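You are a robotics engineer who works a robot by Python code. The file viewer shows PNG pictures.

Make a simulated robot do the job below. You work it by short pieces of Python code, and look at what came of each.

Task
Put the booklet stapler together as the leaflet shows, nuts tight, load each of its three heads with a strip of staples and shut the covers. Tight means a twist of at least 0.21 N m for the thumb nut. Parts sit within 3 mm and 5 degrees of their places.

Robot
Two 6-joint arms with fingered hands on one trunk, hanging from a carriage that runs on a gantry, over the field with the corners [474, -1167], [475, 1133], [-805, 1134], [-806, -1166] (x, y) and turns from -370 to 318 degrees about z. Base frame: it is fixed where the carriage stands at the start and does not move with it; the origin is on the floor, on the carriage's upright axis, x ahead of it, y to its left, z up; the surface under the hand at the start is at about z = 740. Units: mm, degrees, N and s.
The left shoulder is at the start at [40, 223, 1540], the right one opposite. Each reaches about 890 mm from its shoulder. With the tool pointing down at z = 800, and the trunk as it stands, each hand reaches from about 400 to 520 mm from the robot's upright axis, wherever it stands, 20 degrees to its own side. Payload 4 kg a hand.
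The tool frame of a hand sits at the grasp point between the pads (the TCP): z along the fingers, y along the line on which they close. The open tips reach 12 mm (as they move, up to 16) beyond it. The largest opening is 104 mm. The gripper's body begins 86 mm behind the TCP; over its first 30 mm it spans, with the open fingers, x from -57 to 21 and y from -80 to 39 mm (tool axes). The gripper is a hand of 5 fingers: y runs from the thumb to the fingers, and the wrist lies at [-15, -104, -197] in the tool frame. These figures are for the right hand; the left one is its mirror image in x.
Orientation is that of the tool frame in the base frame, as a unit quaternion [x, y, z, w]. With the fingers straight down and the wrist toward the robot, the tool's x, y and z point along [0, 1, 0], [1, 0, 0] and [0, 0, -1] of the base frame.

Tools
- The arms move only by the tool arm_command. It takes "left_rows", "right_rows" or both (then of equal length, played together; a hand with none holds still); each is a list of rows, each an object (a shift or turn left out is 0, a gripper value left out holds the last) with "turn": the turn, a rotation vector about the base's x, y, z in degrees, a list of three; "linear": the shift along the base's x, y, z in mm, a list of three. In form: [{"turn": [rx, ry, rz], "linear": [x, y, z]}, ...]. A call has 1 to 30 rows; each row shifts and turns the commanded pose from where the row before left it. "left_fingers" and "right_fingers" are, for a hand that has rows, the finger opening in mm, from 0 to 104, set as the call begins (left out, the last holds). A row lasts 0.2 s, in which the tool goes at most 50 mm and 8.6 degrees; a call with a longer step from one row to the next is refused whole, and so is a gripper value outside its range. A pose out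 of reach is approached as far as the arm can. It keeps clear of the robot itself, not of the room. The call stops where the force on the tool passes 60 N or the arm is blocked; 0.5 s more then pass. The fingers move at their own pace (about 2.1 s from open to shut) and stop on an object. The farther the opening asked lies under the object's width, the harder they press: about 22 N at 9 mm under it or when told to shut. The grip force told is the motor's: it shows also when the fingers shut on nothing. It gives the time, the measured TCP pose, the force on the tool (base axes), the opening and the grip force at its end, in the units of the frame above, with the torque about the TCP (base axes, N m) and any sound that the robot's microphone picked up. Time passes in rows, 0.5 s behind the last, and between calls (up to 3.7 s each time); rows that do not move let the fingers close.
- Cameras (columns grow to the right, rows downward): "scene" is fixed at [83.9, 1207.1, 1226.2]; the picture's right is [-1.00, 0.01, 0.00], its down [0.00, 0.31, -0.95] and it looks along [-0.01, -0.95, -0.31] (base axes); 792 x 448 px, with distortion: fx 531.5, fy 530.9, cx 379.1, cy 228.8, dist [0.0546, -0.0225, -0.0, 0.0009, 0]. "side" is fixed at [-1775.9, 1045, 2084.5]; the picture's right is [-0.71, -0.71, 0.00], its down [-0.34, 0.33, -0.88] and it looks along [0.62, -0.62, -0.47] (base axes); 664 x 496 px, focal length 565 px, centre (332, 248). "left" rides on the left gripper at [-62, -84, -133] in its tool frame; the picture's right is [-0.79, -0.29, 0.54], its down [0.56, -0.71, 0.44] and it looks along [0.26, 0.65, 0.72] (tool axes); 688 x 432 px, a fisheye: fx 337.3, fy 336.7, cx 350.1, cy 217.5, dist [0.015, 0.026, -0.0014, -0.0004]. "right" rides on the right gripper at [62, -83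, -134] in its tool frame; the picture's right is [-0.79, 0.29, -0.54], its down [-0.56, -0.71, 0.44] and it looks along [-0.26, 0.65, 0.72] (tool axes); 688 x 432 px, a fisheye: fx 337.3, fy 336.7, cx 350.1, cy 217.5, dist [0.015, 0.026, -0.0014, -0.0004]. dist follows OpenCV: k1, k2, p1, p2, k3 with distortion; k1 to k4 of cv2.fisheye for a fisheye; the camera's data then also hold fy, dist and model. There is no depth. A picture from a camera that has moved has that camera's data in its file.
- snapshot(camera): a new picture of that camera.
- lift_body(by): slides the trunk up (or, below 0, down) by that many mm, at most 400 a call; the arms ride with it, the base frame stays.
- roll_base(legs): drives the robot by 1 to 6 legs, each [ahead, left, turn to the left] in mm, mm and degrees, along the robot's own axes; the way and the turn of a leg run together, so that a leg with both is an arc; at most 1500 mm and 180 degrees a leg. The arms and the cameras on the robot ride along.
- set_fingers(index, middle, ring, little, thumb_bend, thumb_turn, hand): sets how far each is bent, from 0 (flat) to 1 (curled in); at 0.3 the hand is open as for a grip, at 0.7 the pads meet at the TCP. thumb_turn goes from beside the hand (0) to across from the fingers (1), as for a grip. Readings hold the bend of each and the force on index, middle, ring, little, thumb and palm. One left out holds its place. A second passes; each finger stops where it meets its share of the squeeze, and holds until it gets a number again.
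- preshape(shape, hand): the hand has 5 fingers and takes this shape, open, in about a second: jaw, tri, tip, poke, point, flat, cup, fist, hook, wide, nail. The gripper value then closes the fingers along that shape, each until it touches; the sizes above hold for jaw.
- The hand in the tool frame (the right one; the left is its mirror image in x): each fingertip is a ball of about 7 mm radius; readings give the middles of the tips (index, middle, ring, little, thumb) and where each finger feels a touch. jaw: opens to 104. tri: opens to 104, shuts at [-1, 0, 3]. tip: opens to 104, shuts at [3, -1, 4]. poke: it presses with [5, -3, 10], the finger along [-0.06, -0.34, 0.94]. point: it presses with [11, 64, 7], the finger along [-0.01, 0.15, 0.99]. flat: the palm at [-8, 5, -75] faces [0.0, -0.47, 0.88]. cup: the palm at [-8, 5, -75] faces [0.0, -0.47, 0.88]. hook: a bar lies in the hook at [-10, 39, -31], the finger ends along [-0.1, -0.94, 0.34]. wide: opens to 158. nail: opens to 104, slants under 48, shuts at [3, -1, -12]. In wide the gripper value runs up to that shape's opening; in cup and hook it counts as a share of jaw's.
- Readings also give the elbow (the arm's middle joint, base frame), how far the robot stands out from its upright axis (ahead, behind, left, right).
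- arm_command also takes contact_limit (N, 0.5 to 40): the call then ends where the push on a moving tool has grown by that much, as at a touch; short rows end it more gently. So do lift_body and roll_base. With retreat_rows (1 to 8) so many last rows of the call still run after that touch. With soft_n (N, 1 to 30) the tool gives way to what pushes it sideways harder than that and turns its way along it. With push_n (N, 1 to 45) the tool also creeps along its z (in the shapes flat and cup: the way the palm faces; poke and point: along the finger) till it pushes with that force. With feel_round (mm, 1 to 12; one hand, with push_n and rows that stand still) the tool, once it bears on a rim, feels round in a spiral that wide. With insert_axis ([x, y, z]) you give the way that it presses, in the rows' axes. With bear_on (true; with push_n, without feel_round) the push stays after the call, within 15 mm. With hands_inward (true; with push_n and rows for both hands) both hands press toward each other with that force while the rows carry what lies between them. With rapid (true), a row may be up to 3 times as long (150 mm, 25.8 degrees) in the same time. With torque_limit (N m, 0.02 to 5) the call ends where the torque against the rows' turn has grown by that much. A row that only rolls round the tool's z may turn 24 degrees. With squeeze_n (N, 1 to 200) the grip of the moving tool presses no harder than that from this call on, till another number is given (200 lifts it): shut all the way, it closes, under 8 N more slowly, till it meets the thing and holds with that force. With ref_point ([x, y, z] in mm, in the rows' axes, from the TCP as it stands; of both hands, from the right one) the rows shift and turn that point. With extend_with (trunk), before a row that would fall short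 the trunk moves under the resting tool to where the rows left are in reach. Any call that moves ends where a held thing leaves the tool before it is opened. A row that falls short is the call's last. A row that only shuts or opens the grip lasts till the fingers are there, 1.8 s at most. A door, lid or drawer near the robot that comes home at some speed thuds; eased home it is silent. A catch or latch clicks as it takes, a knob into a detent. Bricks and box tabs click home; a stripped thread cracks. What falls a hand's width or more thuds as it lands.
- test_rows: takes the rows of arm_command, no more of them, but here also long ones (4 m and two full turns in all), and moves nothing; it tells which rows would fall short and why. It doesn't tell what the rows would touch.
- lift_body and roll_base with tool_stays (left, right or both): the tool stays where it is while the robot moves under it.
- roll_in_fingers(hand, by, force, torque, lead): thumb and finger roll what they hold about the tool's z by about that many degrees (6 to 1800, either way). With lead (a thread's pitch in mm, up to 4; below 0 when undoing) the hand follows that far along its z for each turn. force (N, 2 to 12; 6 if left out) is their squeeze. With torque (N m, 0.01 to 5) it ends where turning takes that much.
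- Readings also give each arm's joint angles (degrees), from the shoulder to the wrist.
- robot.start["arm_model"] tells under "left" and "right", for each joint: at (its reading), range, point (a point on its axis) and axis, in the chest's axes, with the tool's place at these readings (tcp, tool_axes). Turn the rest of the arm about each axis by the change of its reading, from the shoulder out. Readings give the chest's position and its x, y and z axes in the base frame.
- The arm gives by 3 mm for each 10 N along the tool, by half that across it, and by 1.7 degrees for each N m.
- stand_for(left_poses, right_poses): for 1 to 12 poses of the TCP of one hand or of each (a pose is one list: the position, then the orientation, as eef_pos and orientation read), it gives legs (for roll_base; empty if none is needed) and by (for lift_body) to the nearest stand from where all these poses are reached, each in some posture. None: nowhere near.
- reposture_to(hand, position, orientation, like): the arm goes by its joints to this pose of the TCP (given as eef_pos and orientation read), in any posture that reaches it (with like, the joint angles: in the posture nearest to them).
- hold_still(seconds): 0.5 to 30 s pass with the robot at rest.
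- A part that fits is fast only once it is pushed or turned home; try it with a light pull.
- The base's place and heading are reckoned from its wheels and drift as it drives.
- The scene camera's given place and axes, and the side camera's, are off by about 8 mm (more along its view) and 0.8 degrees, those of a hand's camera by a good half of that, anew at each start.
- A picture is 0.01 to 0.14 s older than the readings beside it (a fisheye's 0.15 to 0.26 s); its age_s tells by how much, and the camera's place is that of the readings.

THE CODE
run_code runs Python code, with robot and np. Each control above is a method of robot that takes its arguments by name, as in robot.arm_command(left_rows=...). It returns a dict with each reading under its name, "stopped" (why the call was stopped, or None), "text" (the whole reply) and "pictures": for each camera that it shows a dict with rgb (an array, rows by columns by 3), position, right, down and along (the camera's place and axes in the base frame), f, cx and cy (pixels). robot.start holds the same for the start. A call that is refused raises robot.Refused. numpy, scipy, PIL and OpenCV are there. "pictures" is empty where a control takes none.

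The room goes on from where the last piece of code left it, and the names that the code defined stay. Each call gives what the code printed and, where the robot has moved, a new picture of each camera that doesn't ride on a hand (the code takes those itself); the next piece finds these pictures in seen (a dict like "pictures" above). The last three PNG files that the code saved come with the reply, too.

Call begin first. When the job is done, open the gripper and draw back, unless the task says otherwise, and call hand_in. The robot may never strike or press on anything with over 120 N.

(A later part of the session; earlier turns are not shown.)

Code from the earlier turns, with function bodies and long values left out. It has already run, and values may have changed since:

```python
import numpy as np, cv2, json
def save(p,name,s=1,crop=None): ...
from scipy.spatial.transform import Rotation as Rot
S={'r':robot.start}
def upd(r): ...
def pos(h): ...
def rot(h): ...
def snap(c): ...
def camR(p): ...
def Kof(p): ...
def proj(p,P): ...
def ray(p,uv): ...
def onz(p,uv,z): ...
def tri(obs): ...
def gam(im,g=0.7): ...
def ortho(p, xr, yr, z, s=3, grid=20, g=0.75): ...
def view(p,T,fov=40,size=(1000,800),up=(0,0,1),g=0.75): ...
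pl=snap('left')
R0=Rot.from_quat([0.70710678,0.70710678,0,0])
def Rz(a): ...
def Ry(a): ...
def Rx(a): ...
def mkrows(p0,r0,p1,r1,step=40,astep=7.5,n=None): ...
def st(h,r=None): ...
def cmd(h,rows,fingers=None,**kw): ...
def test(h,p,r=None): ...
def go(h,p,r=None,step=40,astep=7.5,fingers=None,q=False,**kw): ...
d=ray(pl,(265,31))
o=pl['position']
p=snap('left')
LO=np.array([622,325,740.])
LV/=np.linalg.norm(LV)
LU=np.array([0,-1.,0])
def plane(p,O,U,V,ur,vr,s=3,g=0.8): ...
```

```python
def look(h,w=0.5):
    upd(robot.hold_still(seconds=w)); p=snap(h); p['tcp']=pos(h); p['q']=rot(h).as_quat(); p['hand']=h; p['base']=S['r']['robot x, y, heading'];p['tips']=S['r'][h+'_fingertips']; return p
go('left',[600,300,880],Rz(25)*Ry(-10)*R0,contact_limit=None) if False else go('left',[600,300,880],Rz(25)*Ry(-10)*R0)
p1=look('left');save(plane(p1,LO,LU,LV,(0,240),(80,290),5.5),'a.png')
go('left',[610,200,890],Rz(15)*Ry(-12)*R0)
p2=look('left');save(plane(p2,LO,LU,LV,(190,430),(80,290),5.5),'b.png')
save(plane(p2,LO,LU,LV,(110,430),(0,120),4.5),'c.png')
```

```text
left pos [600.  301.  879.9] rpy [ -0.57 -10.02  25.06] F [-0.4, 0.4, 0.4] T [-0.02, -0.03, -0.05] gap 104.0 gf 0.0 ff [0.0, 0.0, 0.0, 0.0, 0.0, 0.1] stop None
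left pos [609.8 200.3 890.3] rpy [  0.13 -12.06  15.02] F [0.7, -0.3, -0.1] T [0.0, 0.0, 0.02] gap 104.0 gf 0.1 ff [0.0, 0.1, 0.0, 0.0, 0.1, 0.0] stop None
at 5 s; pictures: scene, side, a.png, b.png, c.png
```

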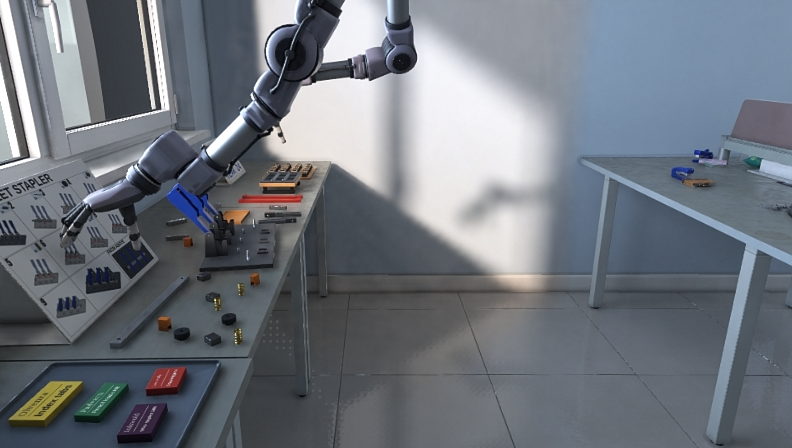

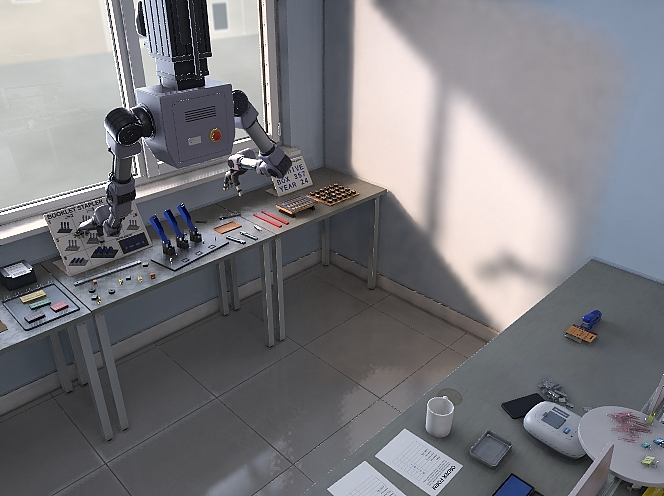

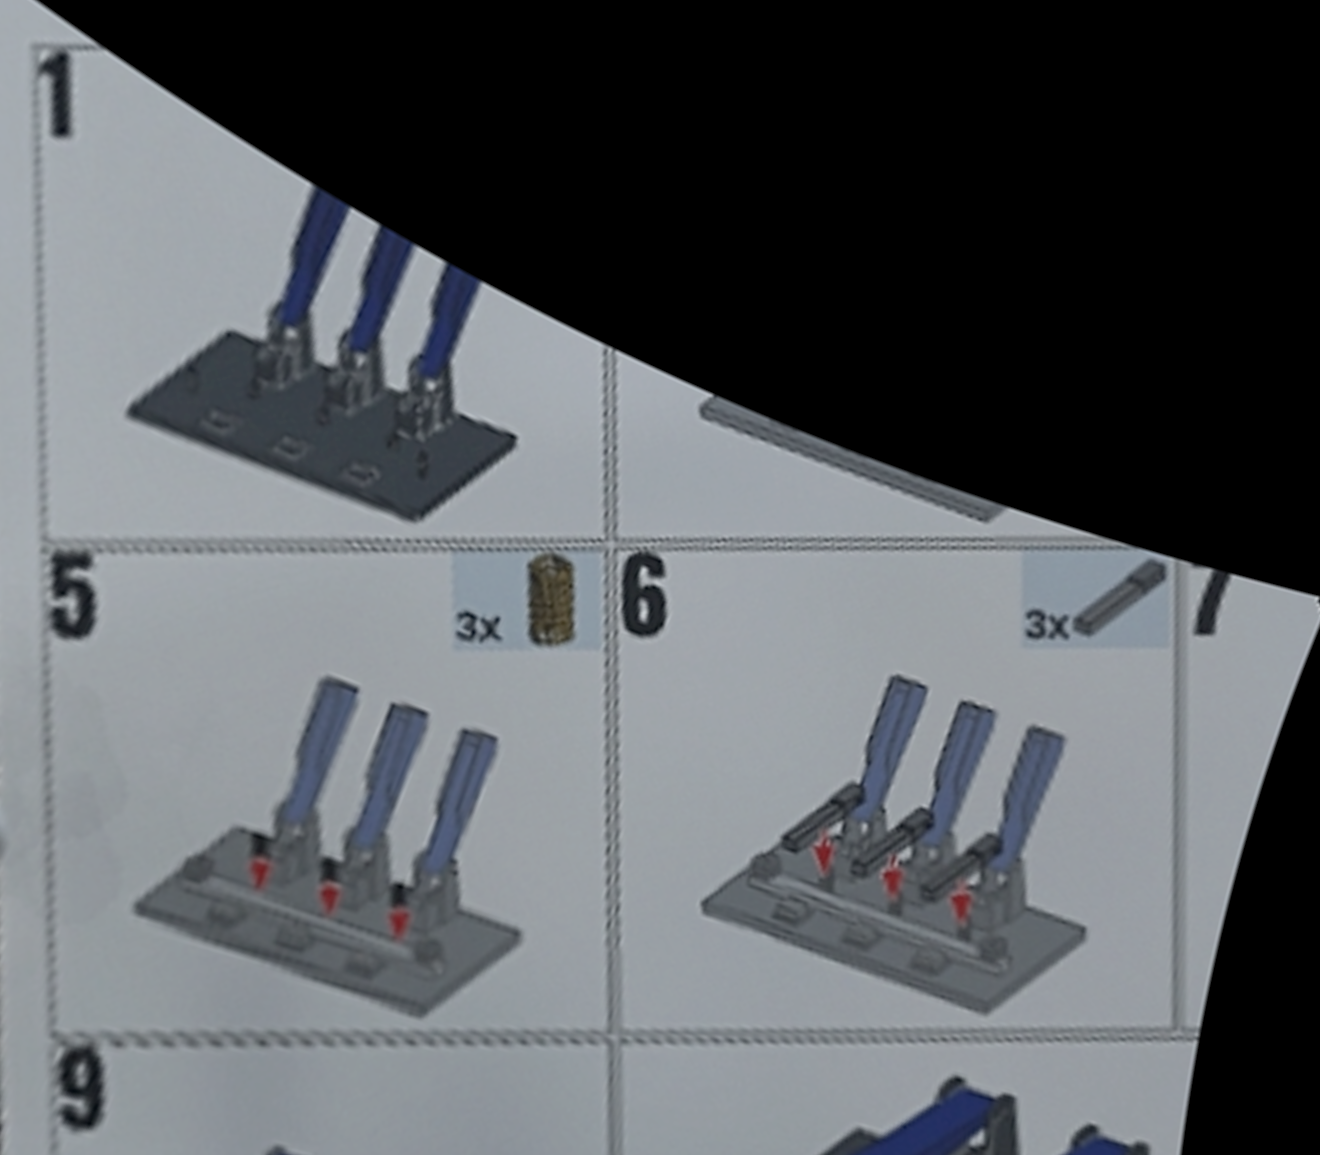

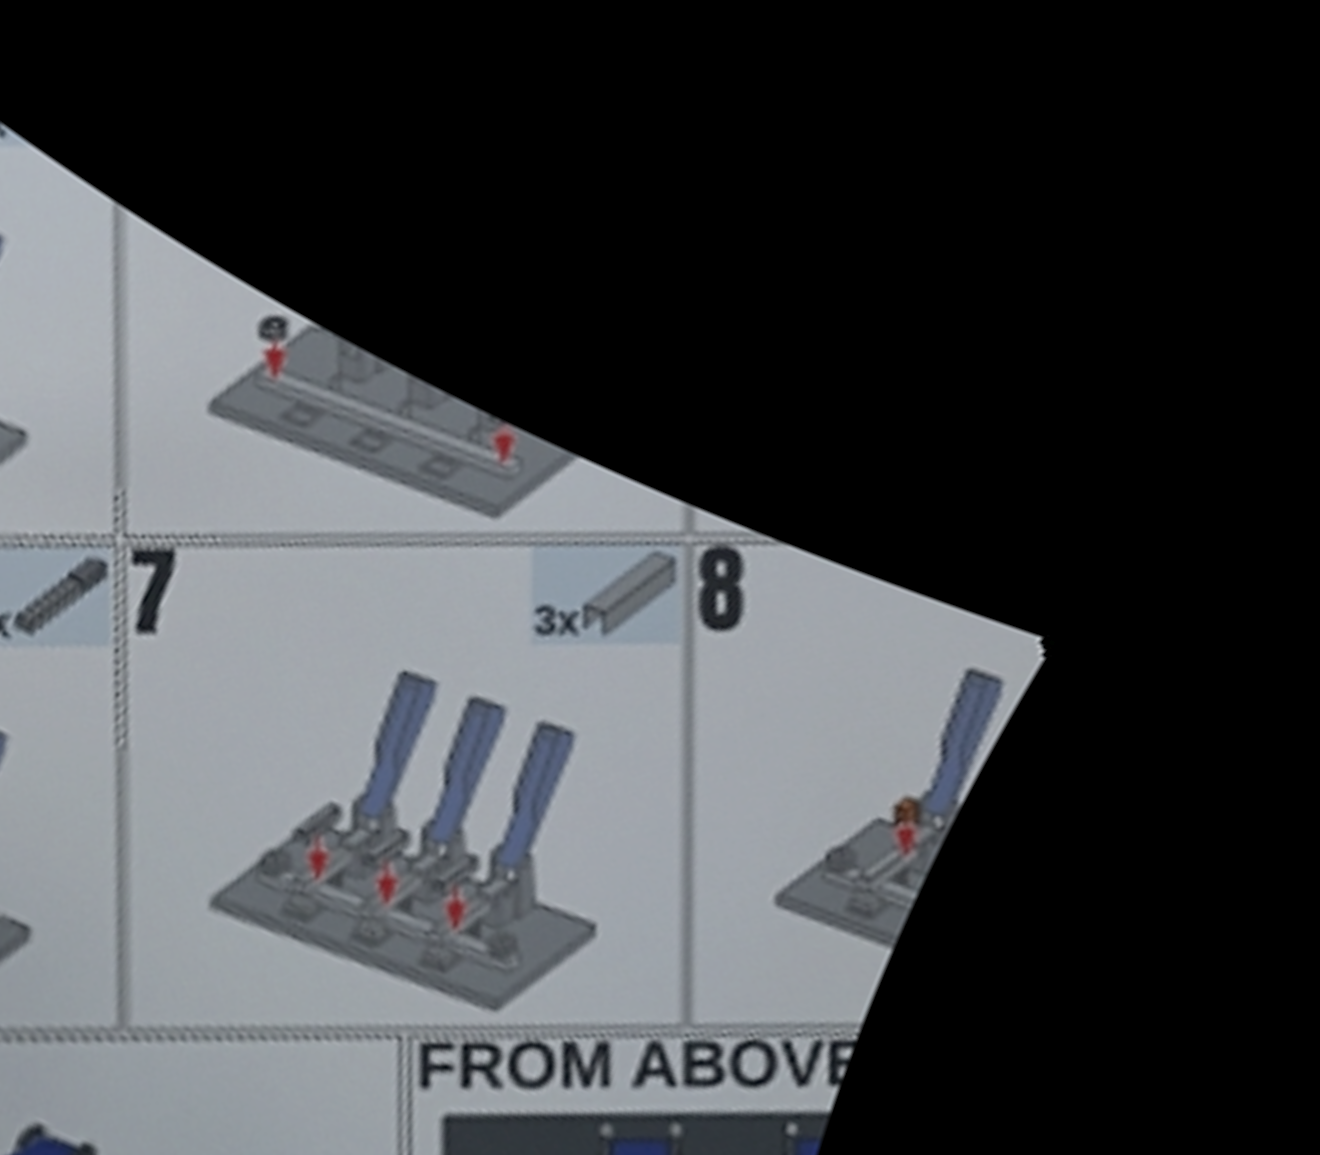

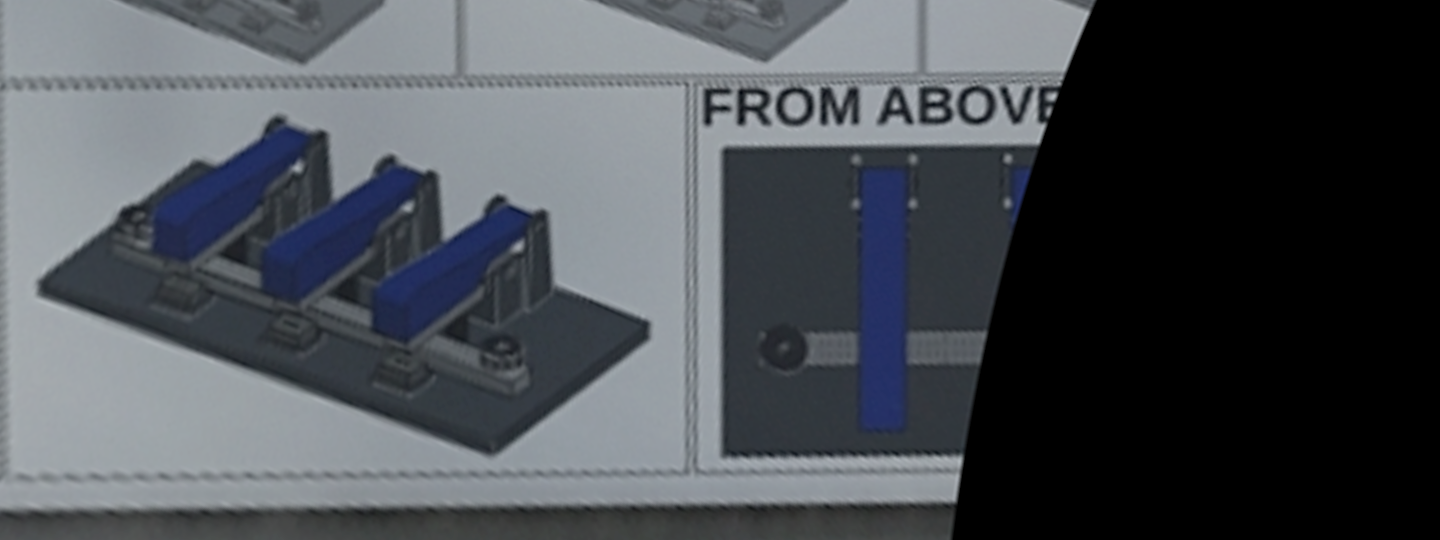

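```python
go('left',[610,200,970],Rz(10)*Ry(-25)*R0)
go('left',[640,100,975],Rz(0)*Ry(-25)*R0)
p3=look('left');save(plane(p3,LO,LU,LV,(190,430),(80,290),5.5),'a.png')
save(plane(p3,LO,LU,LV,(240,430),(0,120),5.5),'b.png')
save(p3,'c.png',1.5)
```

```text
left pos [609.7 203.2 969. ] rpy [  0.4  -24.87   9.88] F [-0.1, -0.4, -0.1] T [-0.01, 0.02, 0.01] gap 104.0 gf 0.1 ff [0.0, 0.0, 0.1, 0.0, 0.1, 0.0] stop None
left pos [637.3 100.5 973.5] rpy [  0.09 -24.73  -0.02] F [0.0, -0.7, 1.5] T [-0.03, 0.01, -0.01] gap 104.0 gf 0.2 ff [0.1, 0.0, 0.0, 0.0, 0.0, 0.0] stop None
at 8 s; pictures: scene, side, a.png, b.png, c.png
```

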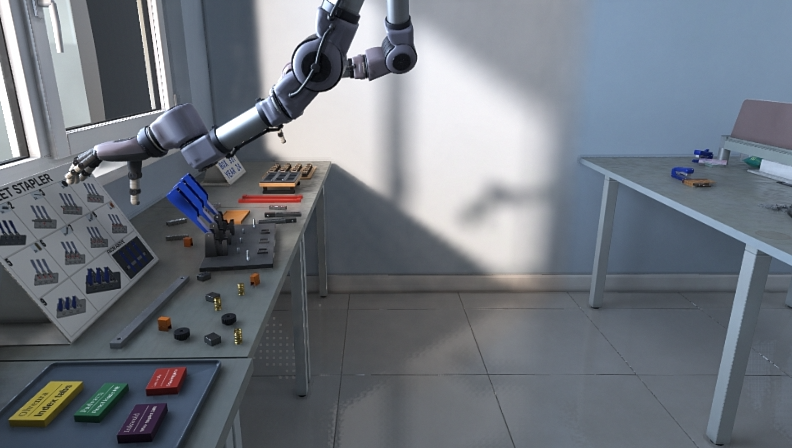

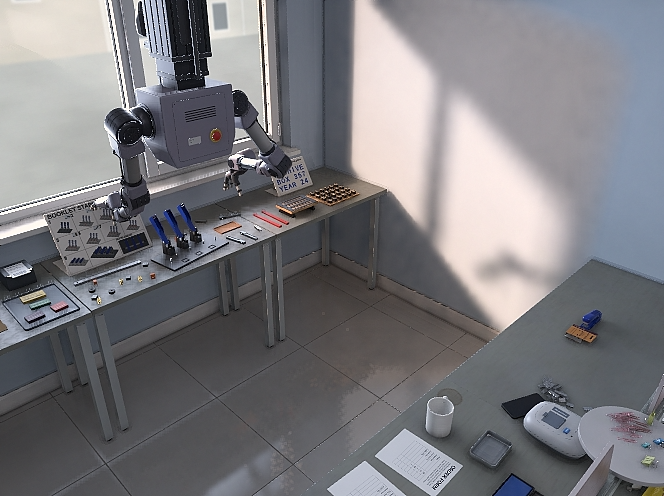

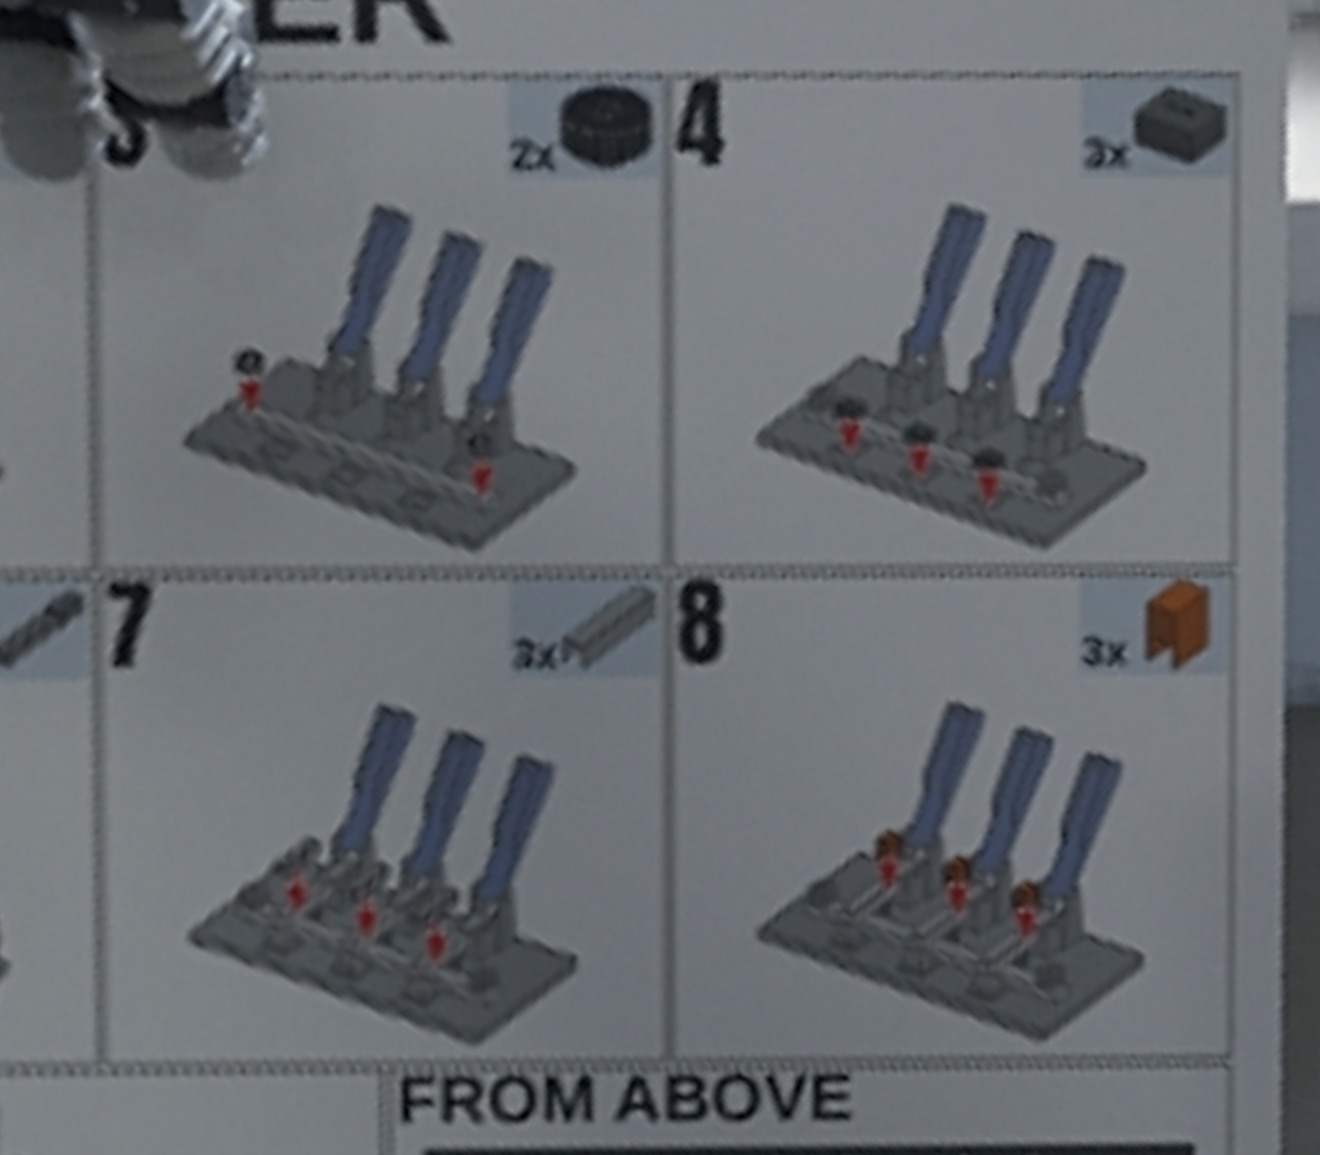

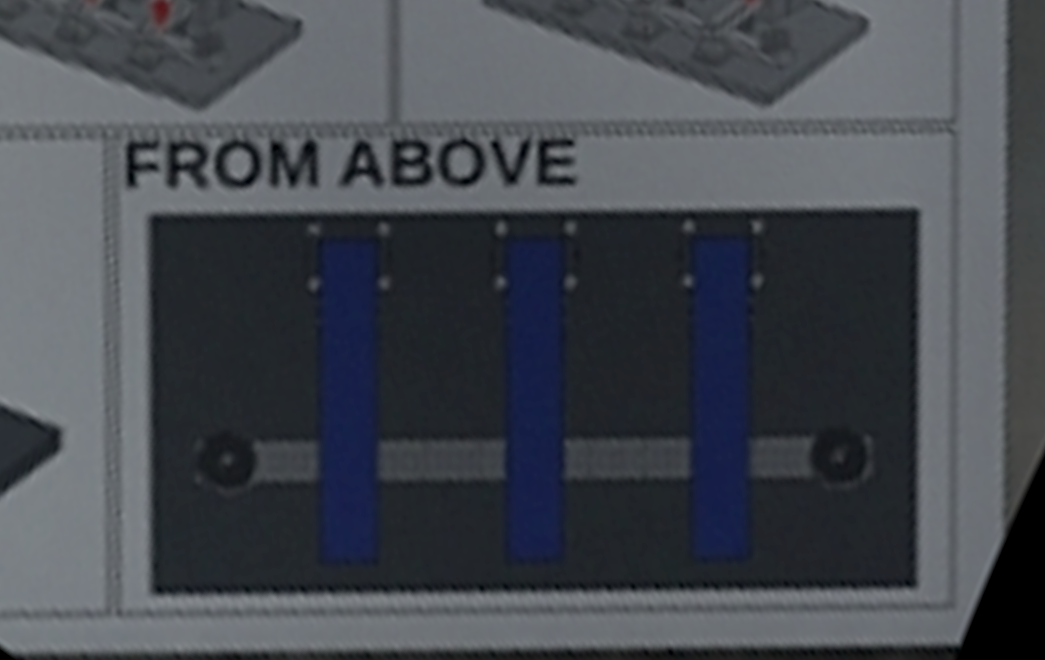

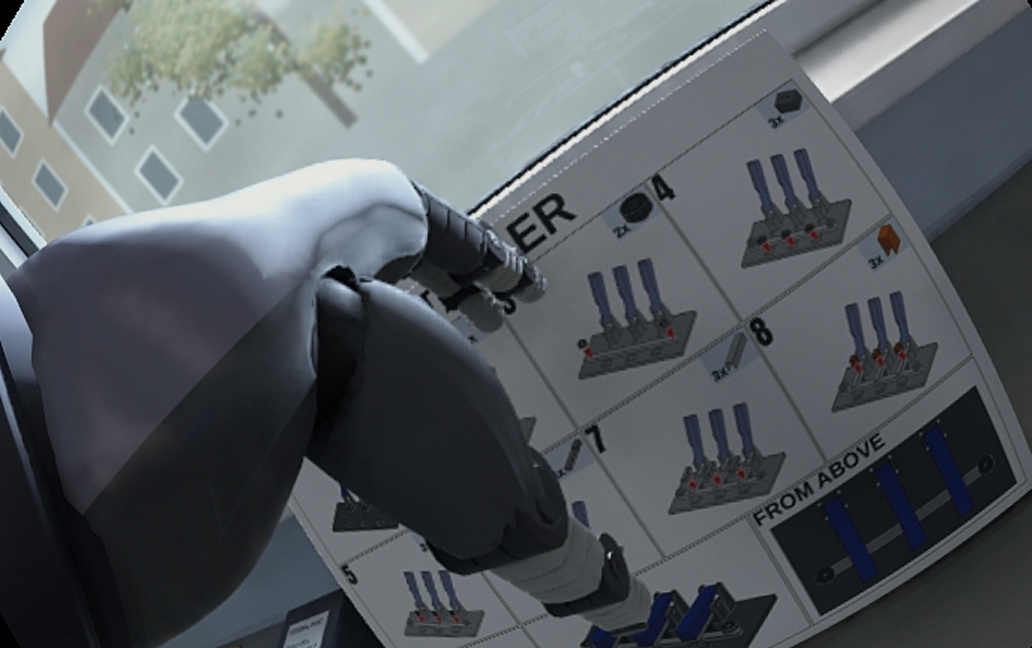

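```python
print(p3['tcp'],p2['tcp'],p1['tcp'])
def go(h,p,r=None,step=40,astep=7.5,fingers=None,q=False,**kw):
    rows=mkrows(pos(h),rot(h),p,r if r is not None else rot(h),step,astep)
    if 'contact_limit' not in kw and 'push_n' not in kw: rows+= [{'linear':[0,0,0]}]*2
    for i in range(0,len(rows),30):
        res=cmd(h,rows[i:i+30],fingers,**kw)
        if res['stopped']: break
    if not q: st(h)
    return res
LV_=[p1,p2,p3]
go('left',[520,250,960],R0)
for P,R in [([450,300,880],R0),([440,380,860],Ry(10)*R0),([470,220,870],Rz(-25)*Ry(10)*R0)]:
    go('left',P,R); LV_.append(look('left')); print(pos('left'))
save(LV_[3],'a.png',2);save(LV_[4],'b.png',2);save(LV_[5],'c.png',2)
```

```text
[637.6 100.2 973.6] [609.3 198.6 890.7] [600.5 300.7 880.3]
left pos [631.9 108.2 974.3] rpy [ -0.1  -23.57   0.1 ] F [-0.2, -0.1, 0.7] T [0.0, 0.04, -0.02] gap 104.0 gf 0.1 ff [0.0, 0.1, 0.0, 0.0, 0.0, 0.0] stop None
left pos [630.3 110.3 972.6] rpy [  0.07 -23.57   0.07] F [0.6, 0.4, 0.3] T [-0.03, 0.01, 0.04] gap 104.0 gf 0.1 ff [0.1, 0.0, 0.0, 0.0, 0.0, 0.0] stop None
[630.3 110.3 972.6]
left pos [630.3 110.4 972.6] rpy [ -0.1  -23.57   0.1 ] F [-0.8, 0.4, -1.1] T [0.01, 0.03, -0.02] gap 104.0 gf 0.1 ff [0.0, 0.0, 0.0, 0.0, 0.0, 0.0] stop None
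[630.3 110.3 972.6]
left pos [630.3 110.3 972.6] rpy [ -0.1  -23.57   0.1 ] F [0.7, -1.3, -0.2] T [0.01, -0.01, 0.02] gap 104.0 gf 0.0 ff [0.0, 0.0, 0.0, 0.0, 0.0, 0.0] stop None
[630.3 110.3 972.6]
at 11 s; pictures: scene, side, a.png, b.png, c.png
```

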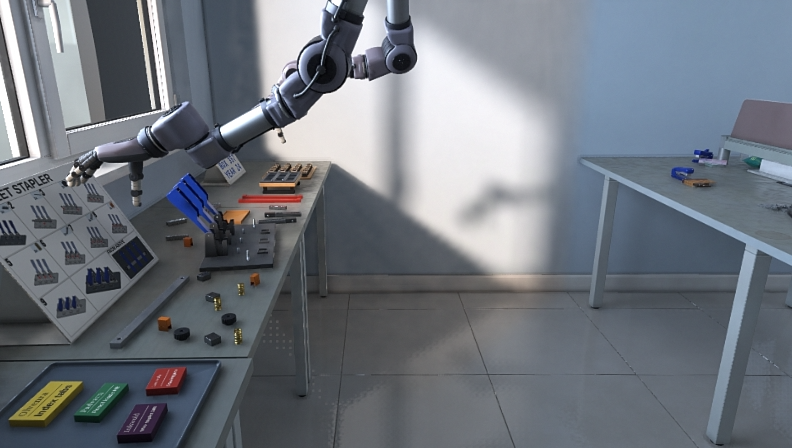

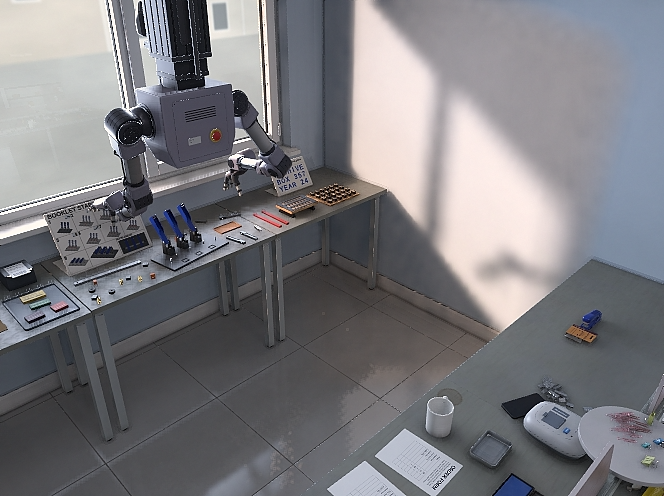

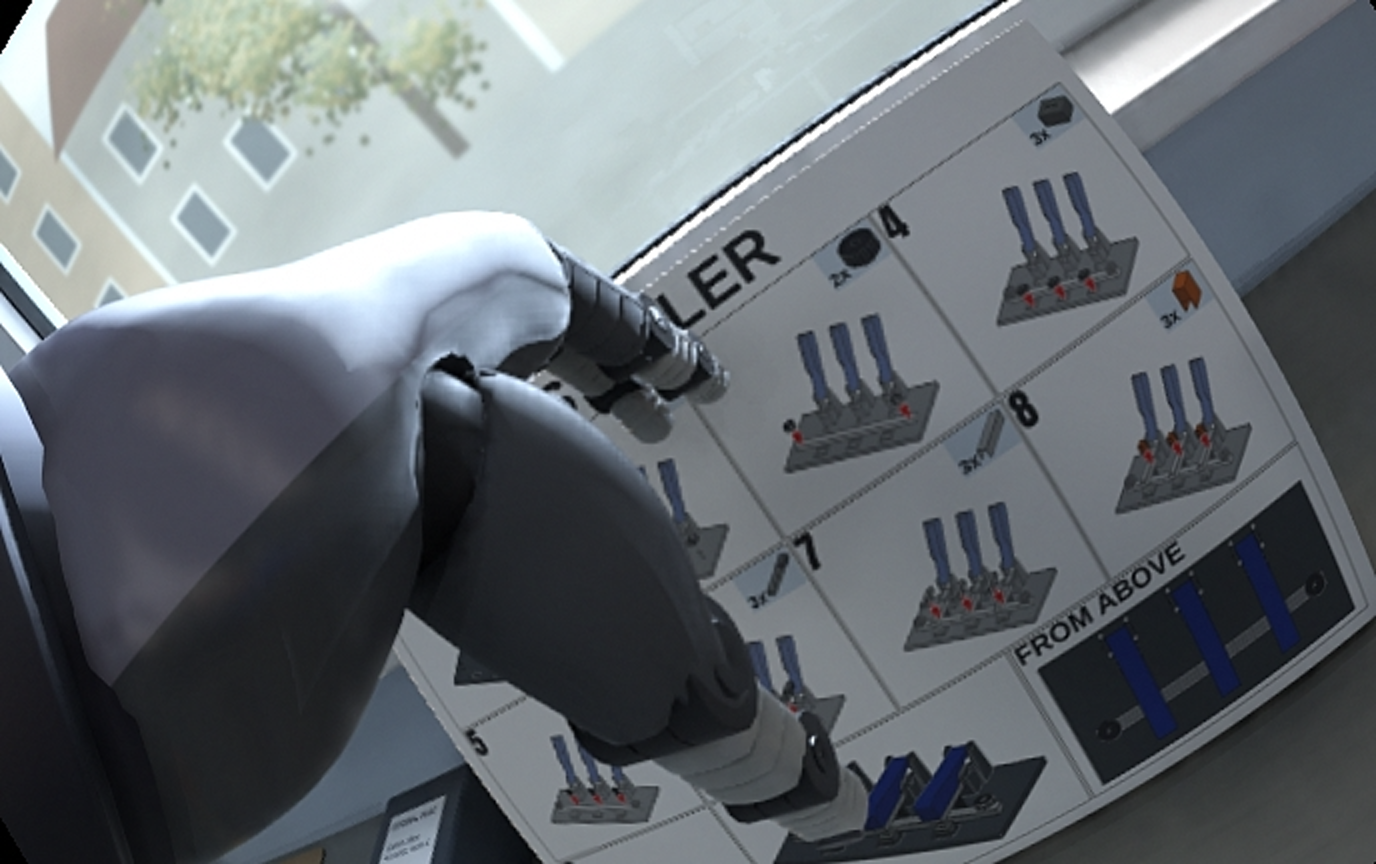

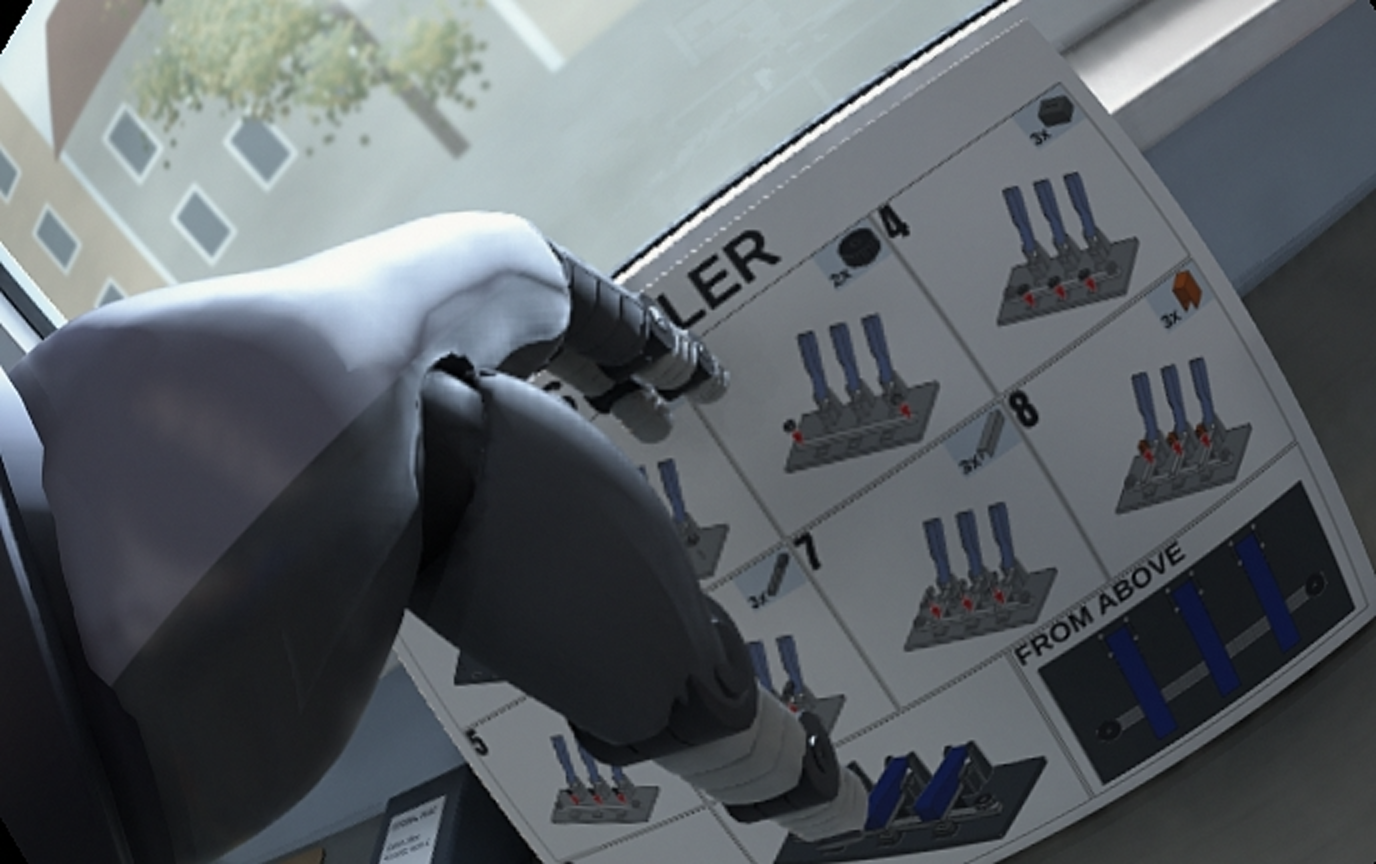

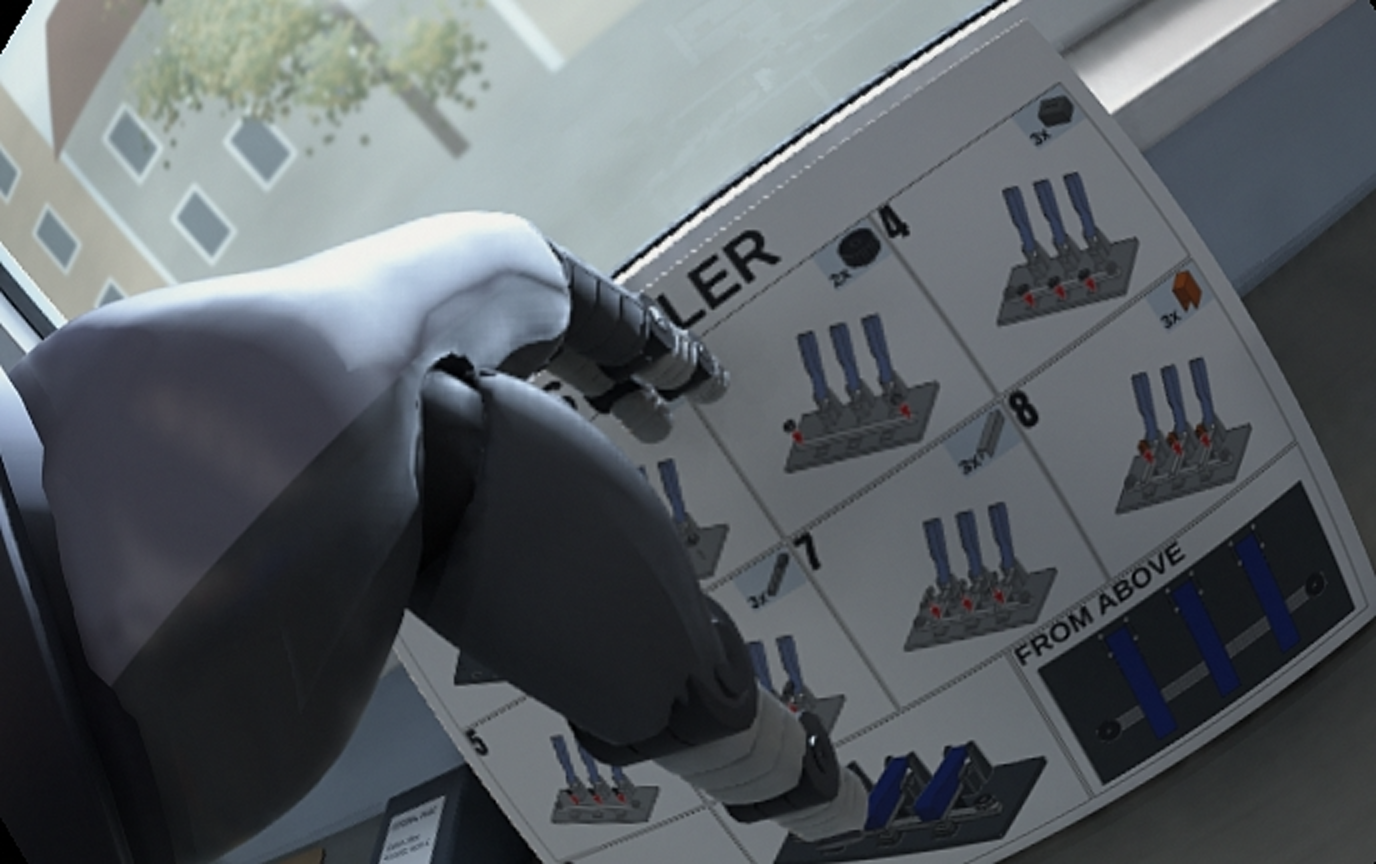

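```python
print(S['r']['text'])
test('left',[520,250,960],R0)
```

```text
clock: 11.2
left_eef_pos: [630.3, 110.3, 972.6]
left_orientation: [0.692, 0.693, 0.144, 0.145]
left_force: [0.5, -0.3, 0.1]
left_mean force: [0.14, -0.21, -0.07]
left_ft_torque: [0.01, -0.02, -0.02]
left_finger_gap: 104.0
left_gripper_force: 0.0
left_shape: jaw
left_bend: [0.3, 0.3, 0.3, 0.3, 0.3, 0.98]
left_finger forces: [0.0, 0.0, 0.0, 0.0, 0.0, 0.0]
left_fingertips: [[-10.7, 58.8, 3.1], [9.6, 59.0, 4.2], [31.1, 58.1, 0.0], [55.2, 55.3, -18.4], [-0.2, -59.2, 2.4]]
left_joint angles: [17.3, -11.1, 0.0, 44.5, -84.3, -8.0, 76.7]
left_elbow: [169.6, 155.2, 1224.1]
right_eef_pos: [418.6, -452.4, 997.7]
right_orientation: [0.707, 0.707, 0.0, 0.0]
right_force: [-0.2, -0.4, -0.1]
right_mean force: [-0.13, 0.02, 0.31]
right_ft_torque: [0.01, 0.02, 0.01]
right_finger_gap: 103.5
right_gripper_force: 0.0
right_shape: jaw
right_bend: [0.3, 0.3, 0.3, 0.3, 0.3, 0.98]
right_finger forces: [0.0, 0.0, 0.0, 0.0, 0.1, 0.2]
right_fingertips: [[10.5, 58.4, 2.7], [-9.9, 58.5, 4.5], [-30.8, 58.8, -0.6], [-55.1, 54.1, -17.6], [-0.8, -58.9, 2.5]]
right_joint angles: [-12.8, 33.1, 0.0, 97.4, 29.1, -46.5, 5.6]
right_elbow: [4.5, -408.8, 1251.4]
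trunk travel left (down, up): [-713.0, 87.0]
robot x, y, heading: [-1.1, -1.7, -0.2]
stands out: [696.0, 94.0, 288.0, 515.0]
chest position: [0.3, -0.8, 1539.7]
chest axes: [[1.0, 0.0, 0.0], [0.0, 1.0, 0.0], [0.0, 0.0, 1.0]]
left hand would fall short: row 1, 2, 3, 4, 5 (row 1: the arm would meet the robot's body; short by 36.0 mm and 5.0 degrees; another posture of the arm reaches the last pose; with extend_with the robot looks for a place from which the rows are in reach)
left fingertips at the last pose, as now bent (base frame): [[577.0, 238.0, 957.0], [578.0, 259.0, 956.0], [578.0, 280.0, 960.0], [574.0, 304.0, 978.0], [460.0, 249.0, 959.0]]
at 11 s; pictures: scene, side
```

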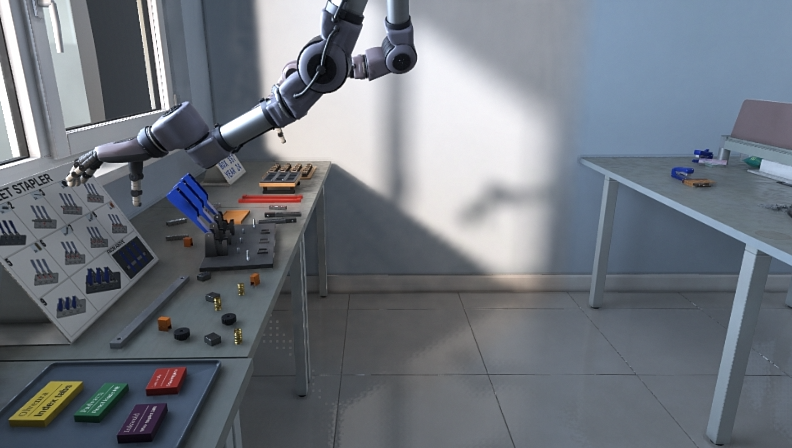

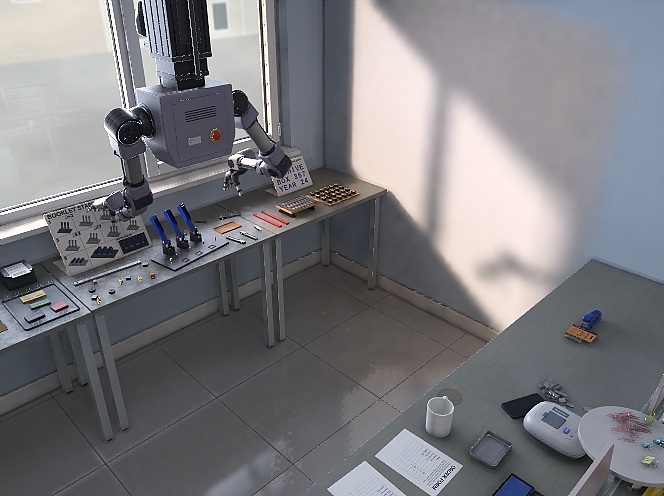

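```python
from scipy.optimize import least_squares
AM=robot.start['arm_model']
def fk(h,q):
    m=AM[h];R=np.eye(3);t=np.zeros(3);pts=[]
    for i in range(7):
        pt=np.array(m['point'][i]);ax=np.array(m['axis'][i]);pts.append(R@pt+t)
        if i==2: continue
        Ri=Rot.from_rotvec(ax/np.linalg.norm(ax)*np.radians(q[i]-m['at'][i])).as_matrix()
        t=t+R@(pt-Ri@pt);R=R@Ri
    return R@np.array(m['tcp'])+t,Rot.from_matrix(R@np.array(m['tool_axes']).T),np.array(pts)
def chest():
    return np.array(S['r']['chest position']),Rot.from_matrix(np.array(S['r']['chest axes']).T)
def ik(h,p,r,q0=None,ch=None):
    c,cr=ch or chest()
    pl=cr.inv().apply(np.array(p,float)-c);rl=cr.inv()*r
    q0=np.array(q0 if q0 is not None else S['r'][h+'_joint angles'],float)
    idx=[0,1,3,4,5,6];rg=np.array(AM[h]['range'])[idx]
    def f(x):
        q=np.zeros(7);q[idx]=x;a,b,_=fk(h,q)
        return np.r_[a-pl,(b*rl.inv()).as_rotvec(degrees=True)*3]
    s=least_squares(f,np.clip(q0[idx],rg[:,0]+.1,rg[:,1]-.1),bounds=(rg[:,0],rg[:,1]))
    q=np.zeros(7);q[idx]=s.x
    return q,np.linalg.norm(s.fun),cr.apply(fk(h,q)[2])+c
a,b,pts=fk('left',S['r']['left_joint angles']);print(a+chest()[0],b.as_quat(),pts+chest()[0])
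for P,R in [([640,200,975],Ry(-23.5)*R0),([640,250,1000],Ry(-23.5)*R0),([630,200,975],Rz(-15)*Ry(-23.5)*R0),([630,250,990],Rz(-15)*Ry(-15)*R0)]:
    print(ik('left',P,R)[:2]);test('left',P,R)
```

```text
[630.64 108.46 971.66] [0.69 0.69 0.14 0.14] [[  40.3   151.6  1539.7 ]
 [  40.3   222.2  1539.7 ]
 [  70.41  202.35 1442.97]
 [ 169.63  155.96 1226.27]
 [ 241.99  138.28 1154.59]
 [ 456.21  123.94 1110.95]
 [ 504.11  123.87 1083.81]]
(array([ 17.71,  -6.78,   0.  ,  53.01, -26.58, -11.18,  21.52]), np.float64(2.98068907576615e-11))
every row is in reach
left fingertips at the last pose, as now bent (base frame): [[693.0, 188.0, 996.0], [695.0, 209.0, 995.0], [693.0, 230.0, 999.0], [682.0, 254.0, 1014.0], [585.0, 199.0, 950.0]]
(array([ 16.05,  -2.23,   0.  ,  64.37,  -4.68, -19.97,   2.83]), np.float64(1.2512392917912034e-13))
left hand would fall short: row 1 (row 1: the arm would meet the robot's body; short by 18.0 mm and 0.0 degrees; another posture of the arm reaches the last pose; with extend_with the robot looks for a place from which the rows are in reach)
left fingertips at the last pose, as now bent (base frame): [[693.0, 238.0, 1021.0], [695.0, 259.0, 1020.0], [693.0, 280.0, 1024.0], [682.0, 304.0, 1039.0], [585.0, 249.0, 975.0]]
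(array([  17.88,    5.2 ,    0.  ,   45.9 , -100.41,   17.15,   96.98]), np.float64(3.0720982498391033e-13))
left hand would fall short: row 1, 2, 3 (row 1: the arm would meet the robot's body; short by 21.0 mm and 4.0 degrees; another posture of the arm reaches the last pose; with extend_with the robot looks for a place from which the rows are in reach)
left fingertips at the last pose, as now bent (base frame): [[679.0, 174.0, 996.0], [685.0, 194.0, 995.0], [689.0, 215.0, 999.0], [685.0, 241.0, 1014.0], [577.0, 213.0, 950.0]]
(array([  20.59,   13.01,    0.  ,   50.83, -126.58,   28.94,  128.04]), np.float64(2.7093937341471537e-13))
left hand would fall short: row 1, 2, 3, 4 (row 1: the arm would meet the robot's body; short by 34.0 mm and 4.0 degrees; another posture of the arm reaches the last pose; with extend_with the robot looks for a place from which the rows are in reach)
left fingertips at the last pose, as now bent (base frame): [[681.0, 223.0, 1002.0], [688.0, 243.0, 1002.0], [692.0, 264.0, 1005.0], [690.0, 289.0, 1022.0], [574.0, 263.0, 973.0]]
at 11 s; pictures: scene, side
```

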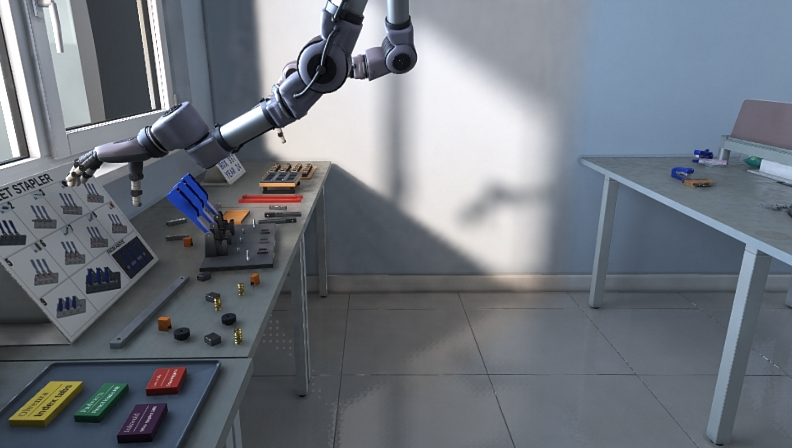

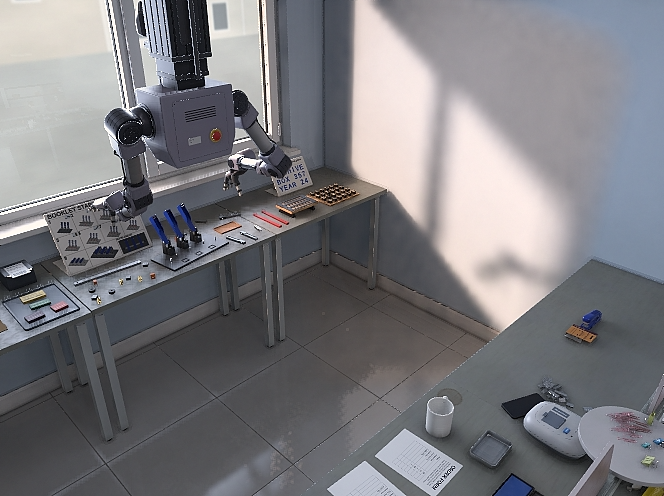

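```python
STD=('clock','left_','right_','trunk travel','robot x','stands out','chest ')
def extra(r):
    for l in r['text'].split('\n'):
        if l and not l.startswith(STD): print('  >>',l)
def cmd(h,rows,fingers=None,**kw):
    a={h+'_rows':rows}
    if fingers is not None: a[h+'_fingers']=fingers
    r=upd(robot.arm_command(**a,**kw)); extra(r); return r
Z={'linear':[0,0,0]}
def chk(h,rows):
    t=robot.test_rows(**{h+'_rows':rows[:30]})['text']
    if 'every row is in reach' not in t: raise RuntimeError(t)
def go(h,p,r=None,step=40,astep=7.5,fingers=None,q=False,check=True,**kw):
    rows=mkrows(pos(h),rot(h),p,r if r is not None else rot(h),step,astep)
    if check: chk(h,rows)
    if 'contact_limit' not in kw and 'push_n' not in kw: rows+= [Z]*2
    for i in range(0,len(rows),30):
        res=cmd(h,rows[i:i+30],fingers,**kw)
        if res['stopped']: break
    if not q: st(h)
    return res
LV_=LV_[:4]
go('left',[640,200,975],Ry(-23.5)*R0)
go('left',[520,280,960],R0)
for P,R in [([450,300,880],R0),([440,380,860],Ry(10)*R0),([470,220,870],Rz(-25)*Ry(10)*R0)]:
    go('left',P,R); LV_.append(look('left')); print(pos('left'))
save(LV_[4],'a.png',2);save(LV_[5],'b.png',2);save(LV_[6],'c.png',2)
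```

```text
>> left joints allow a turn about the tool's z of: [0.0, 0.0]
left pos [640.9 199.1 976.3] rpy [ -0.1  -23.57   0.1 ] F [-0.7, 0.2, -0.6] T [0.02, 0.03, 0.02] gap 104.0 gf 0.1 ff [0.0, 0.0, 0.0, 0.1, 0.0, 0.0] stop None
  >> left joints allow a turn about the tool's z of: [100.0, -130.0]
left pos [516.  278.5 959.8] rpy [-0.08  0.24 -0.  ] F [0.1, -0.6, 0.4] T [-0.05, 0.03, -0.02] gap 104.0 gf 0.1 ff [0.0, 0.0, 0.0, 0.0, 0.0, 0.1] stop None
  >> left joints allow a turn about the tool's z of: [90.0, -120.0]
left pos [452.  302.  878.6] rpy [-0.08  0.24 -0.  ] F [-0.3, 0.2, 0.7] T [0.0, -0.05, 0.03] gap 104.1 gf 0.1 ff [0.0, 0.0, 0.1, 0.0, 0.0, 0.1] stop None
[452.  301.9 878.9]
  >> left joints allow a turn about the tool's z of: [50.0, -100.0]
left pos [439.4 377.9 861.3] rpy [-0.01 10.07 -0.16] F [-0.1, -0.1, 0.4] T [0.02, 0.01, -0.01] gap 104.1 gf 0.0 ff [0.0, 0.1, 0.0, 0.0, 0.0, 0.0] stop None
[439.4 377.6 861.2]
  >> left joints allow a turn about the tool's z of: [50.0, -50.0]
left pos [469.9 222.2 871.4] rpy [  0.3    9.87 -25.05] F [0.3, 0.7, 0.3] T [-0.01, -0.01, -0.02] gap 104.1 gf 0.2 ff [0.0, 0.0, 0.0, 0.0, 0.0, 0.0] stop None
[469.7 222.5 871.2]
at 19 s; pictures: scene, side, a.png, b.png, c.png
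```

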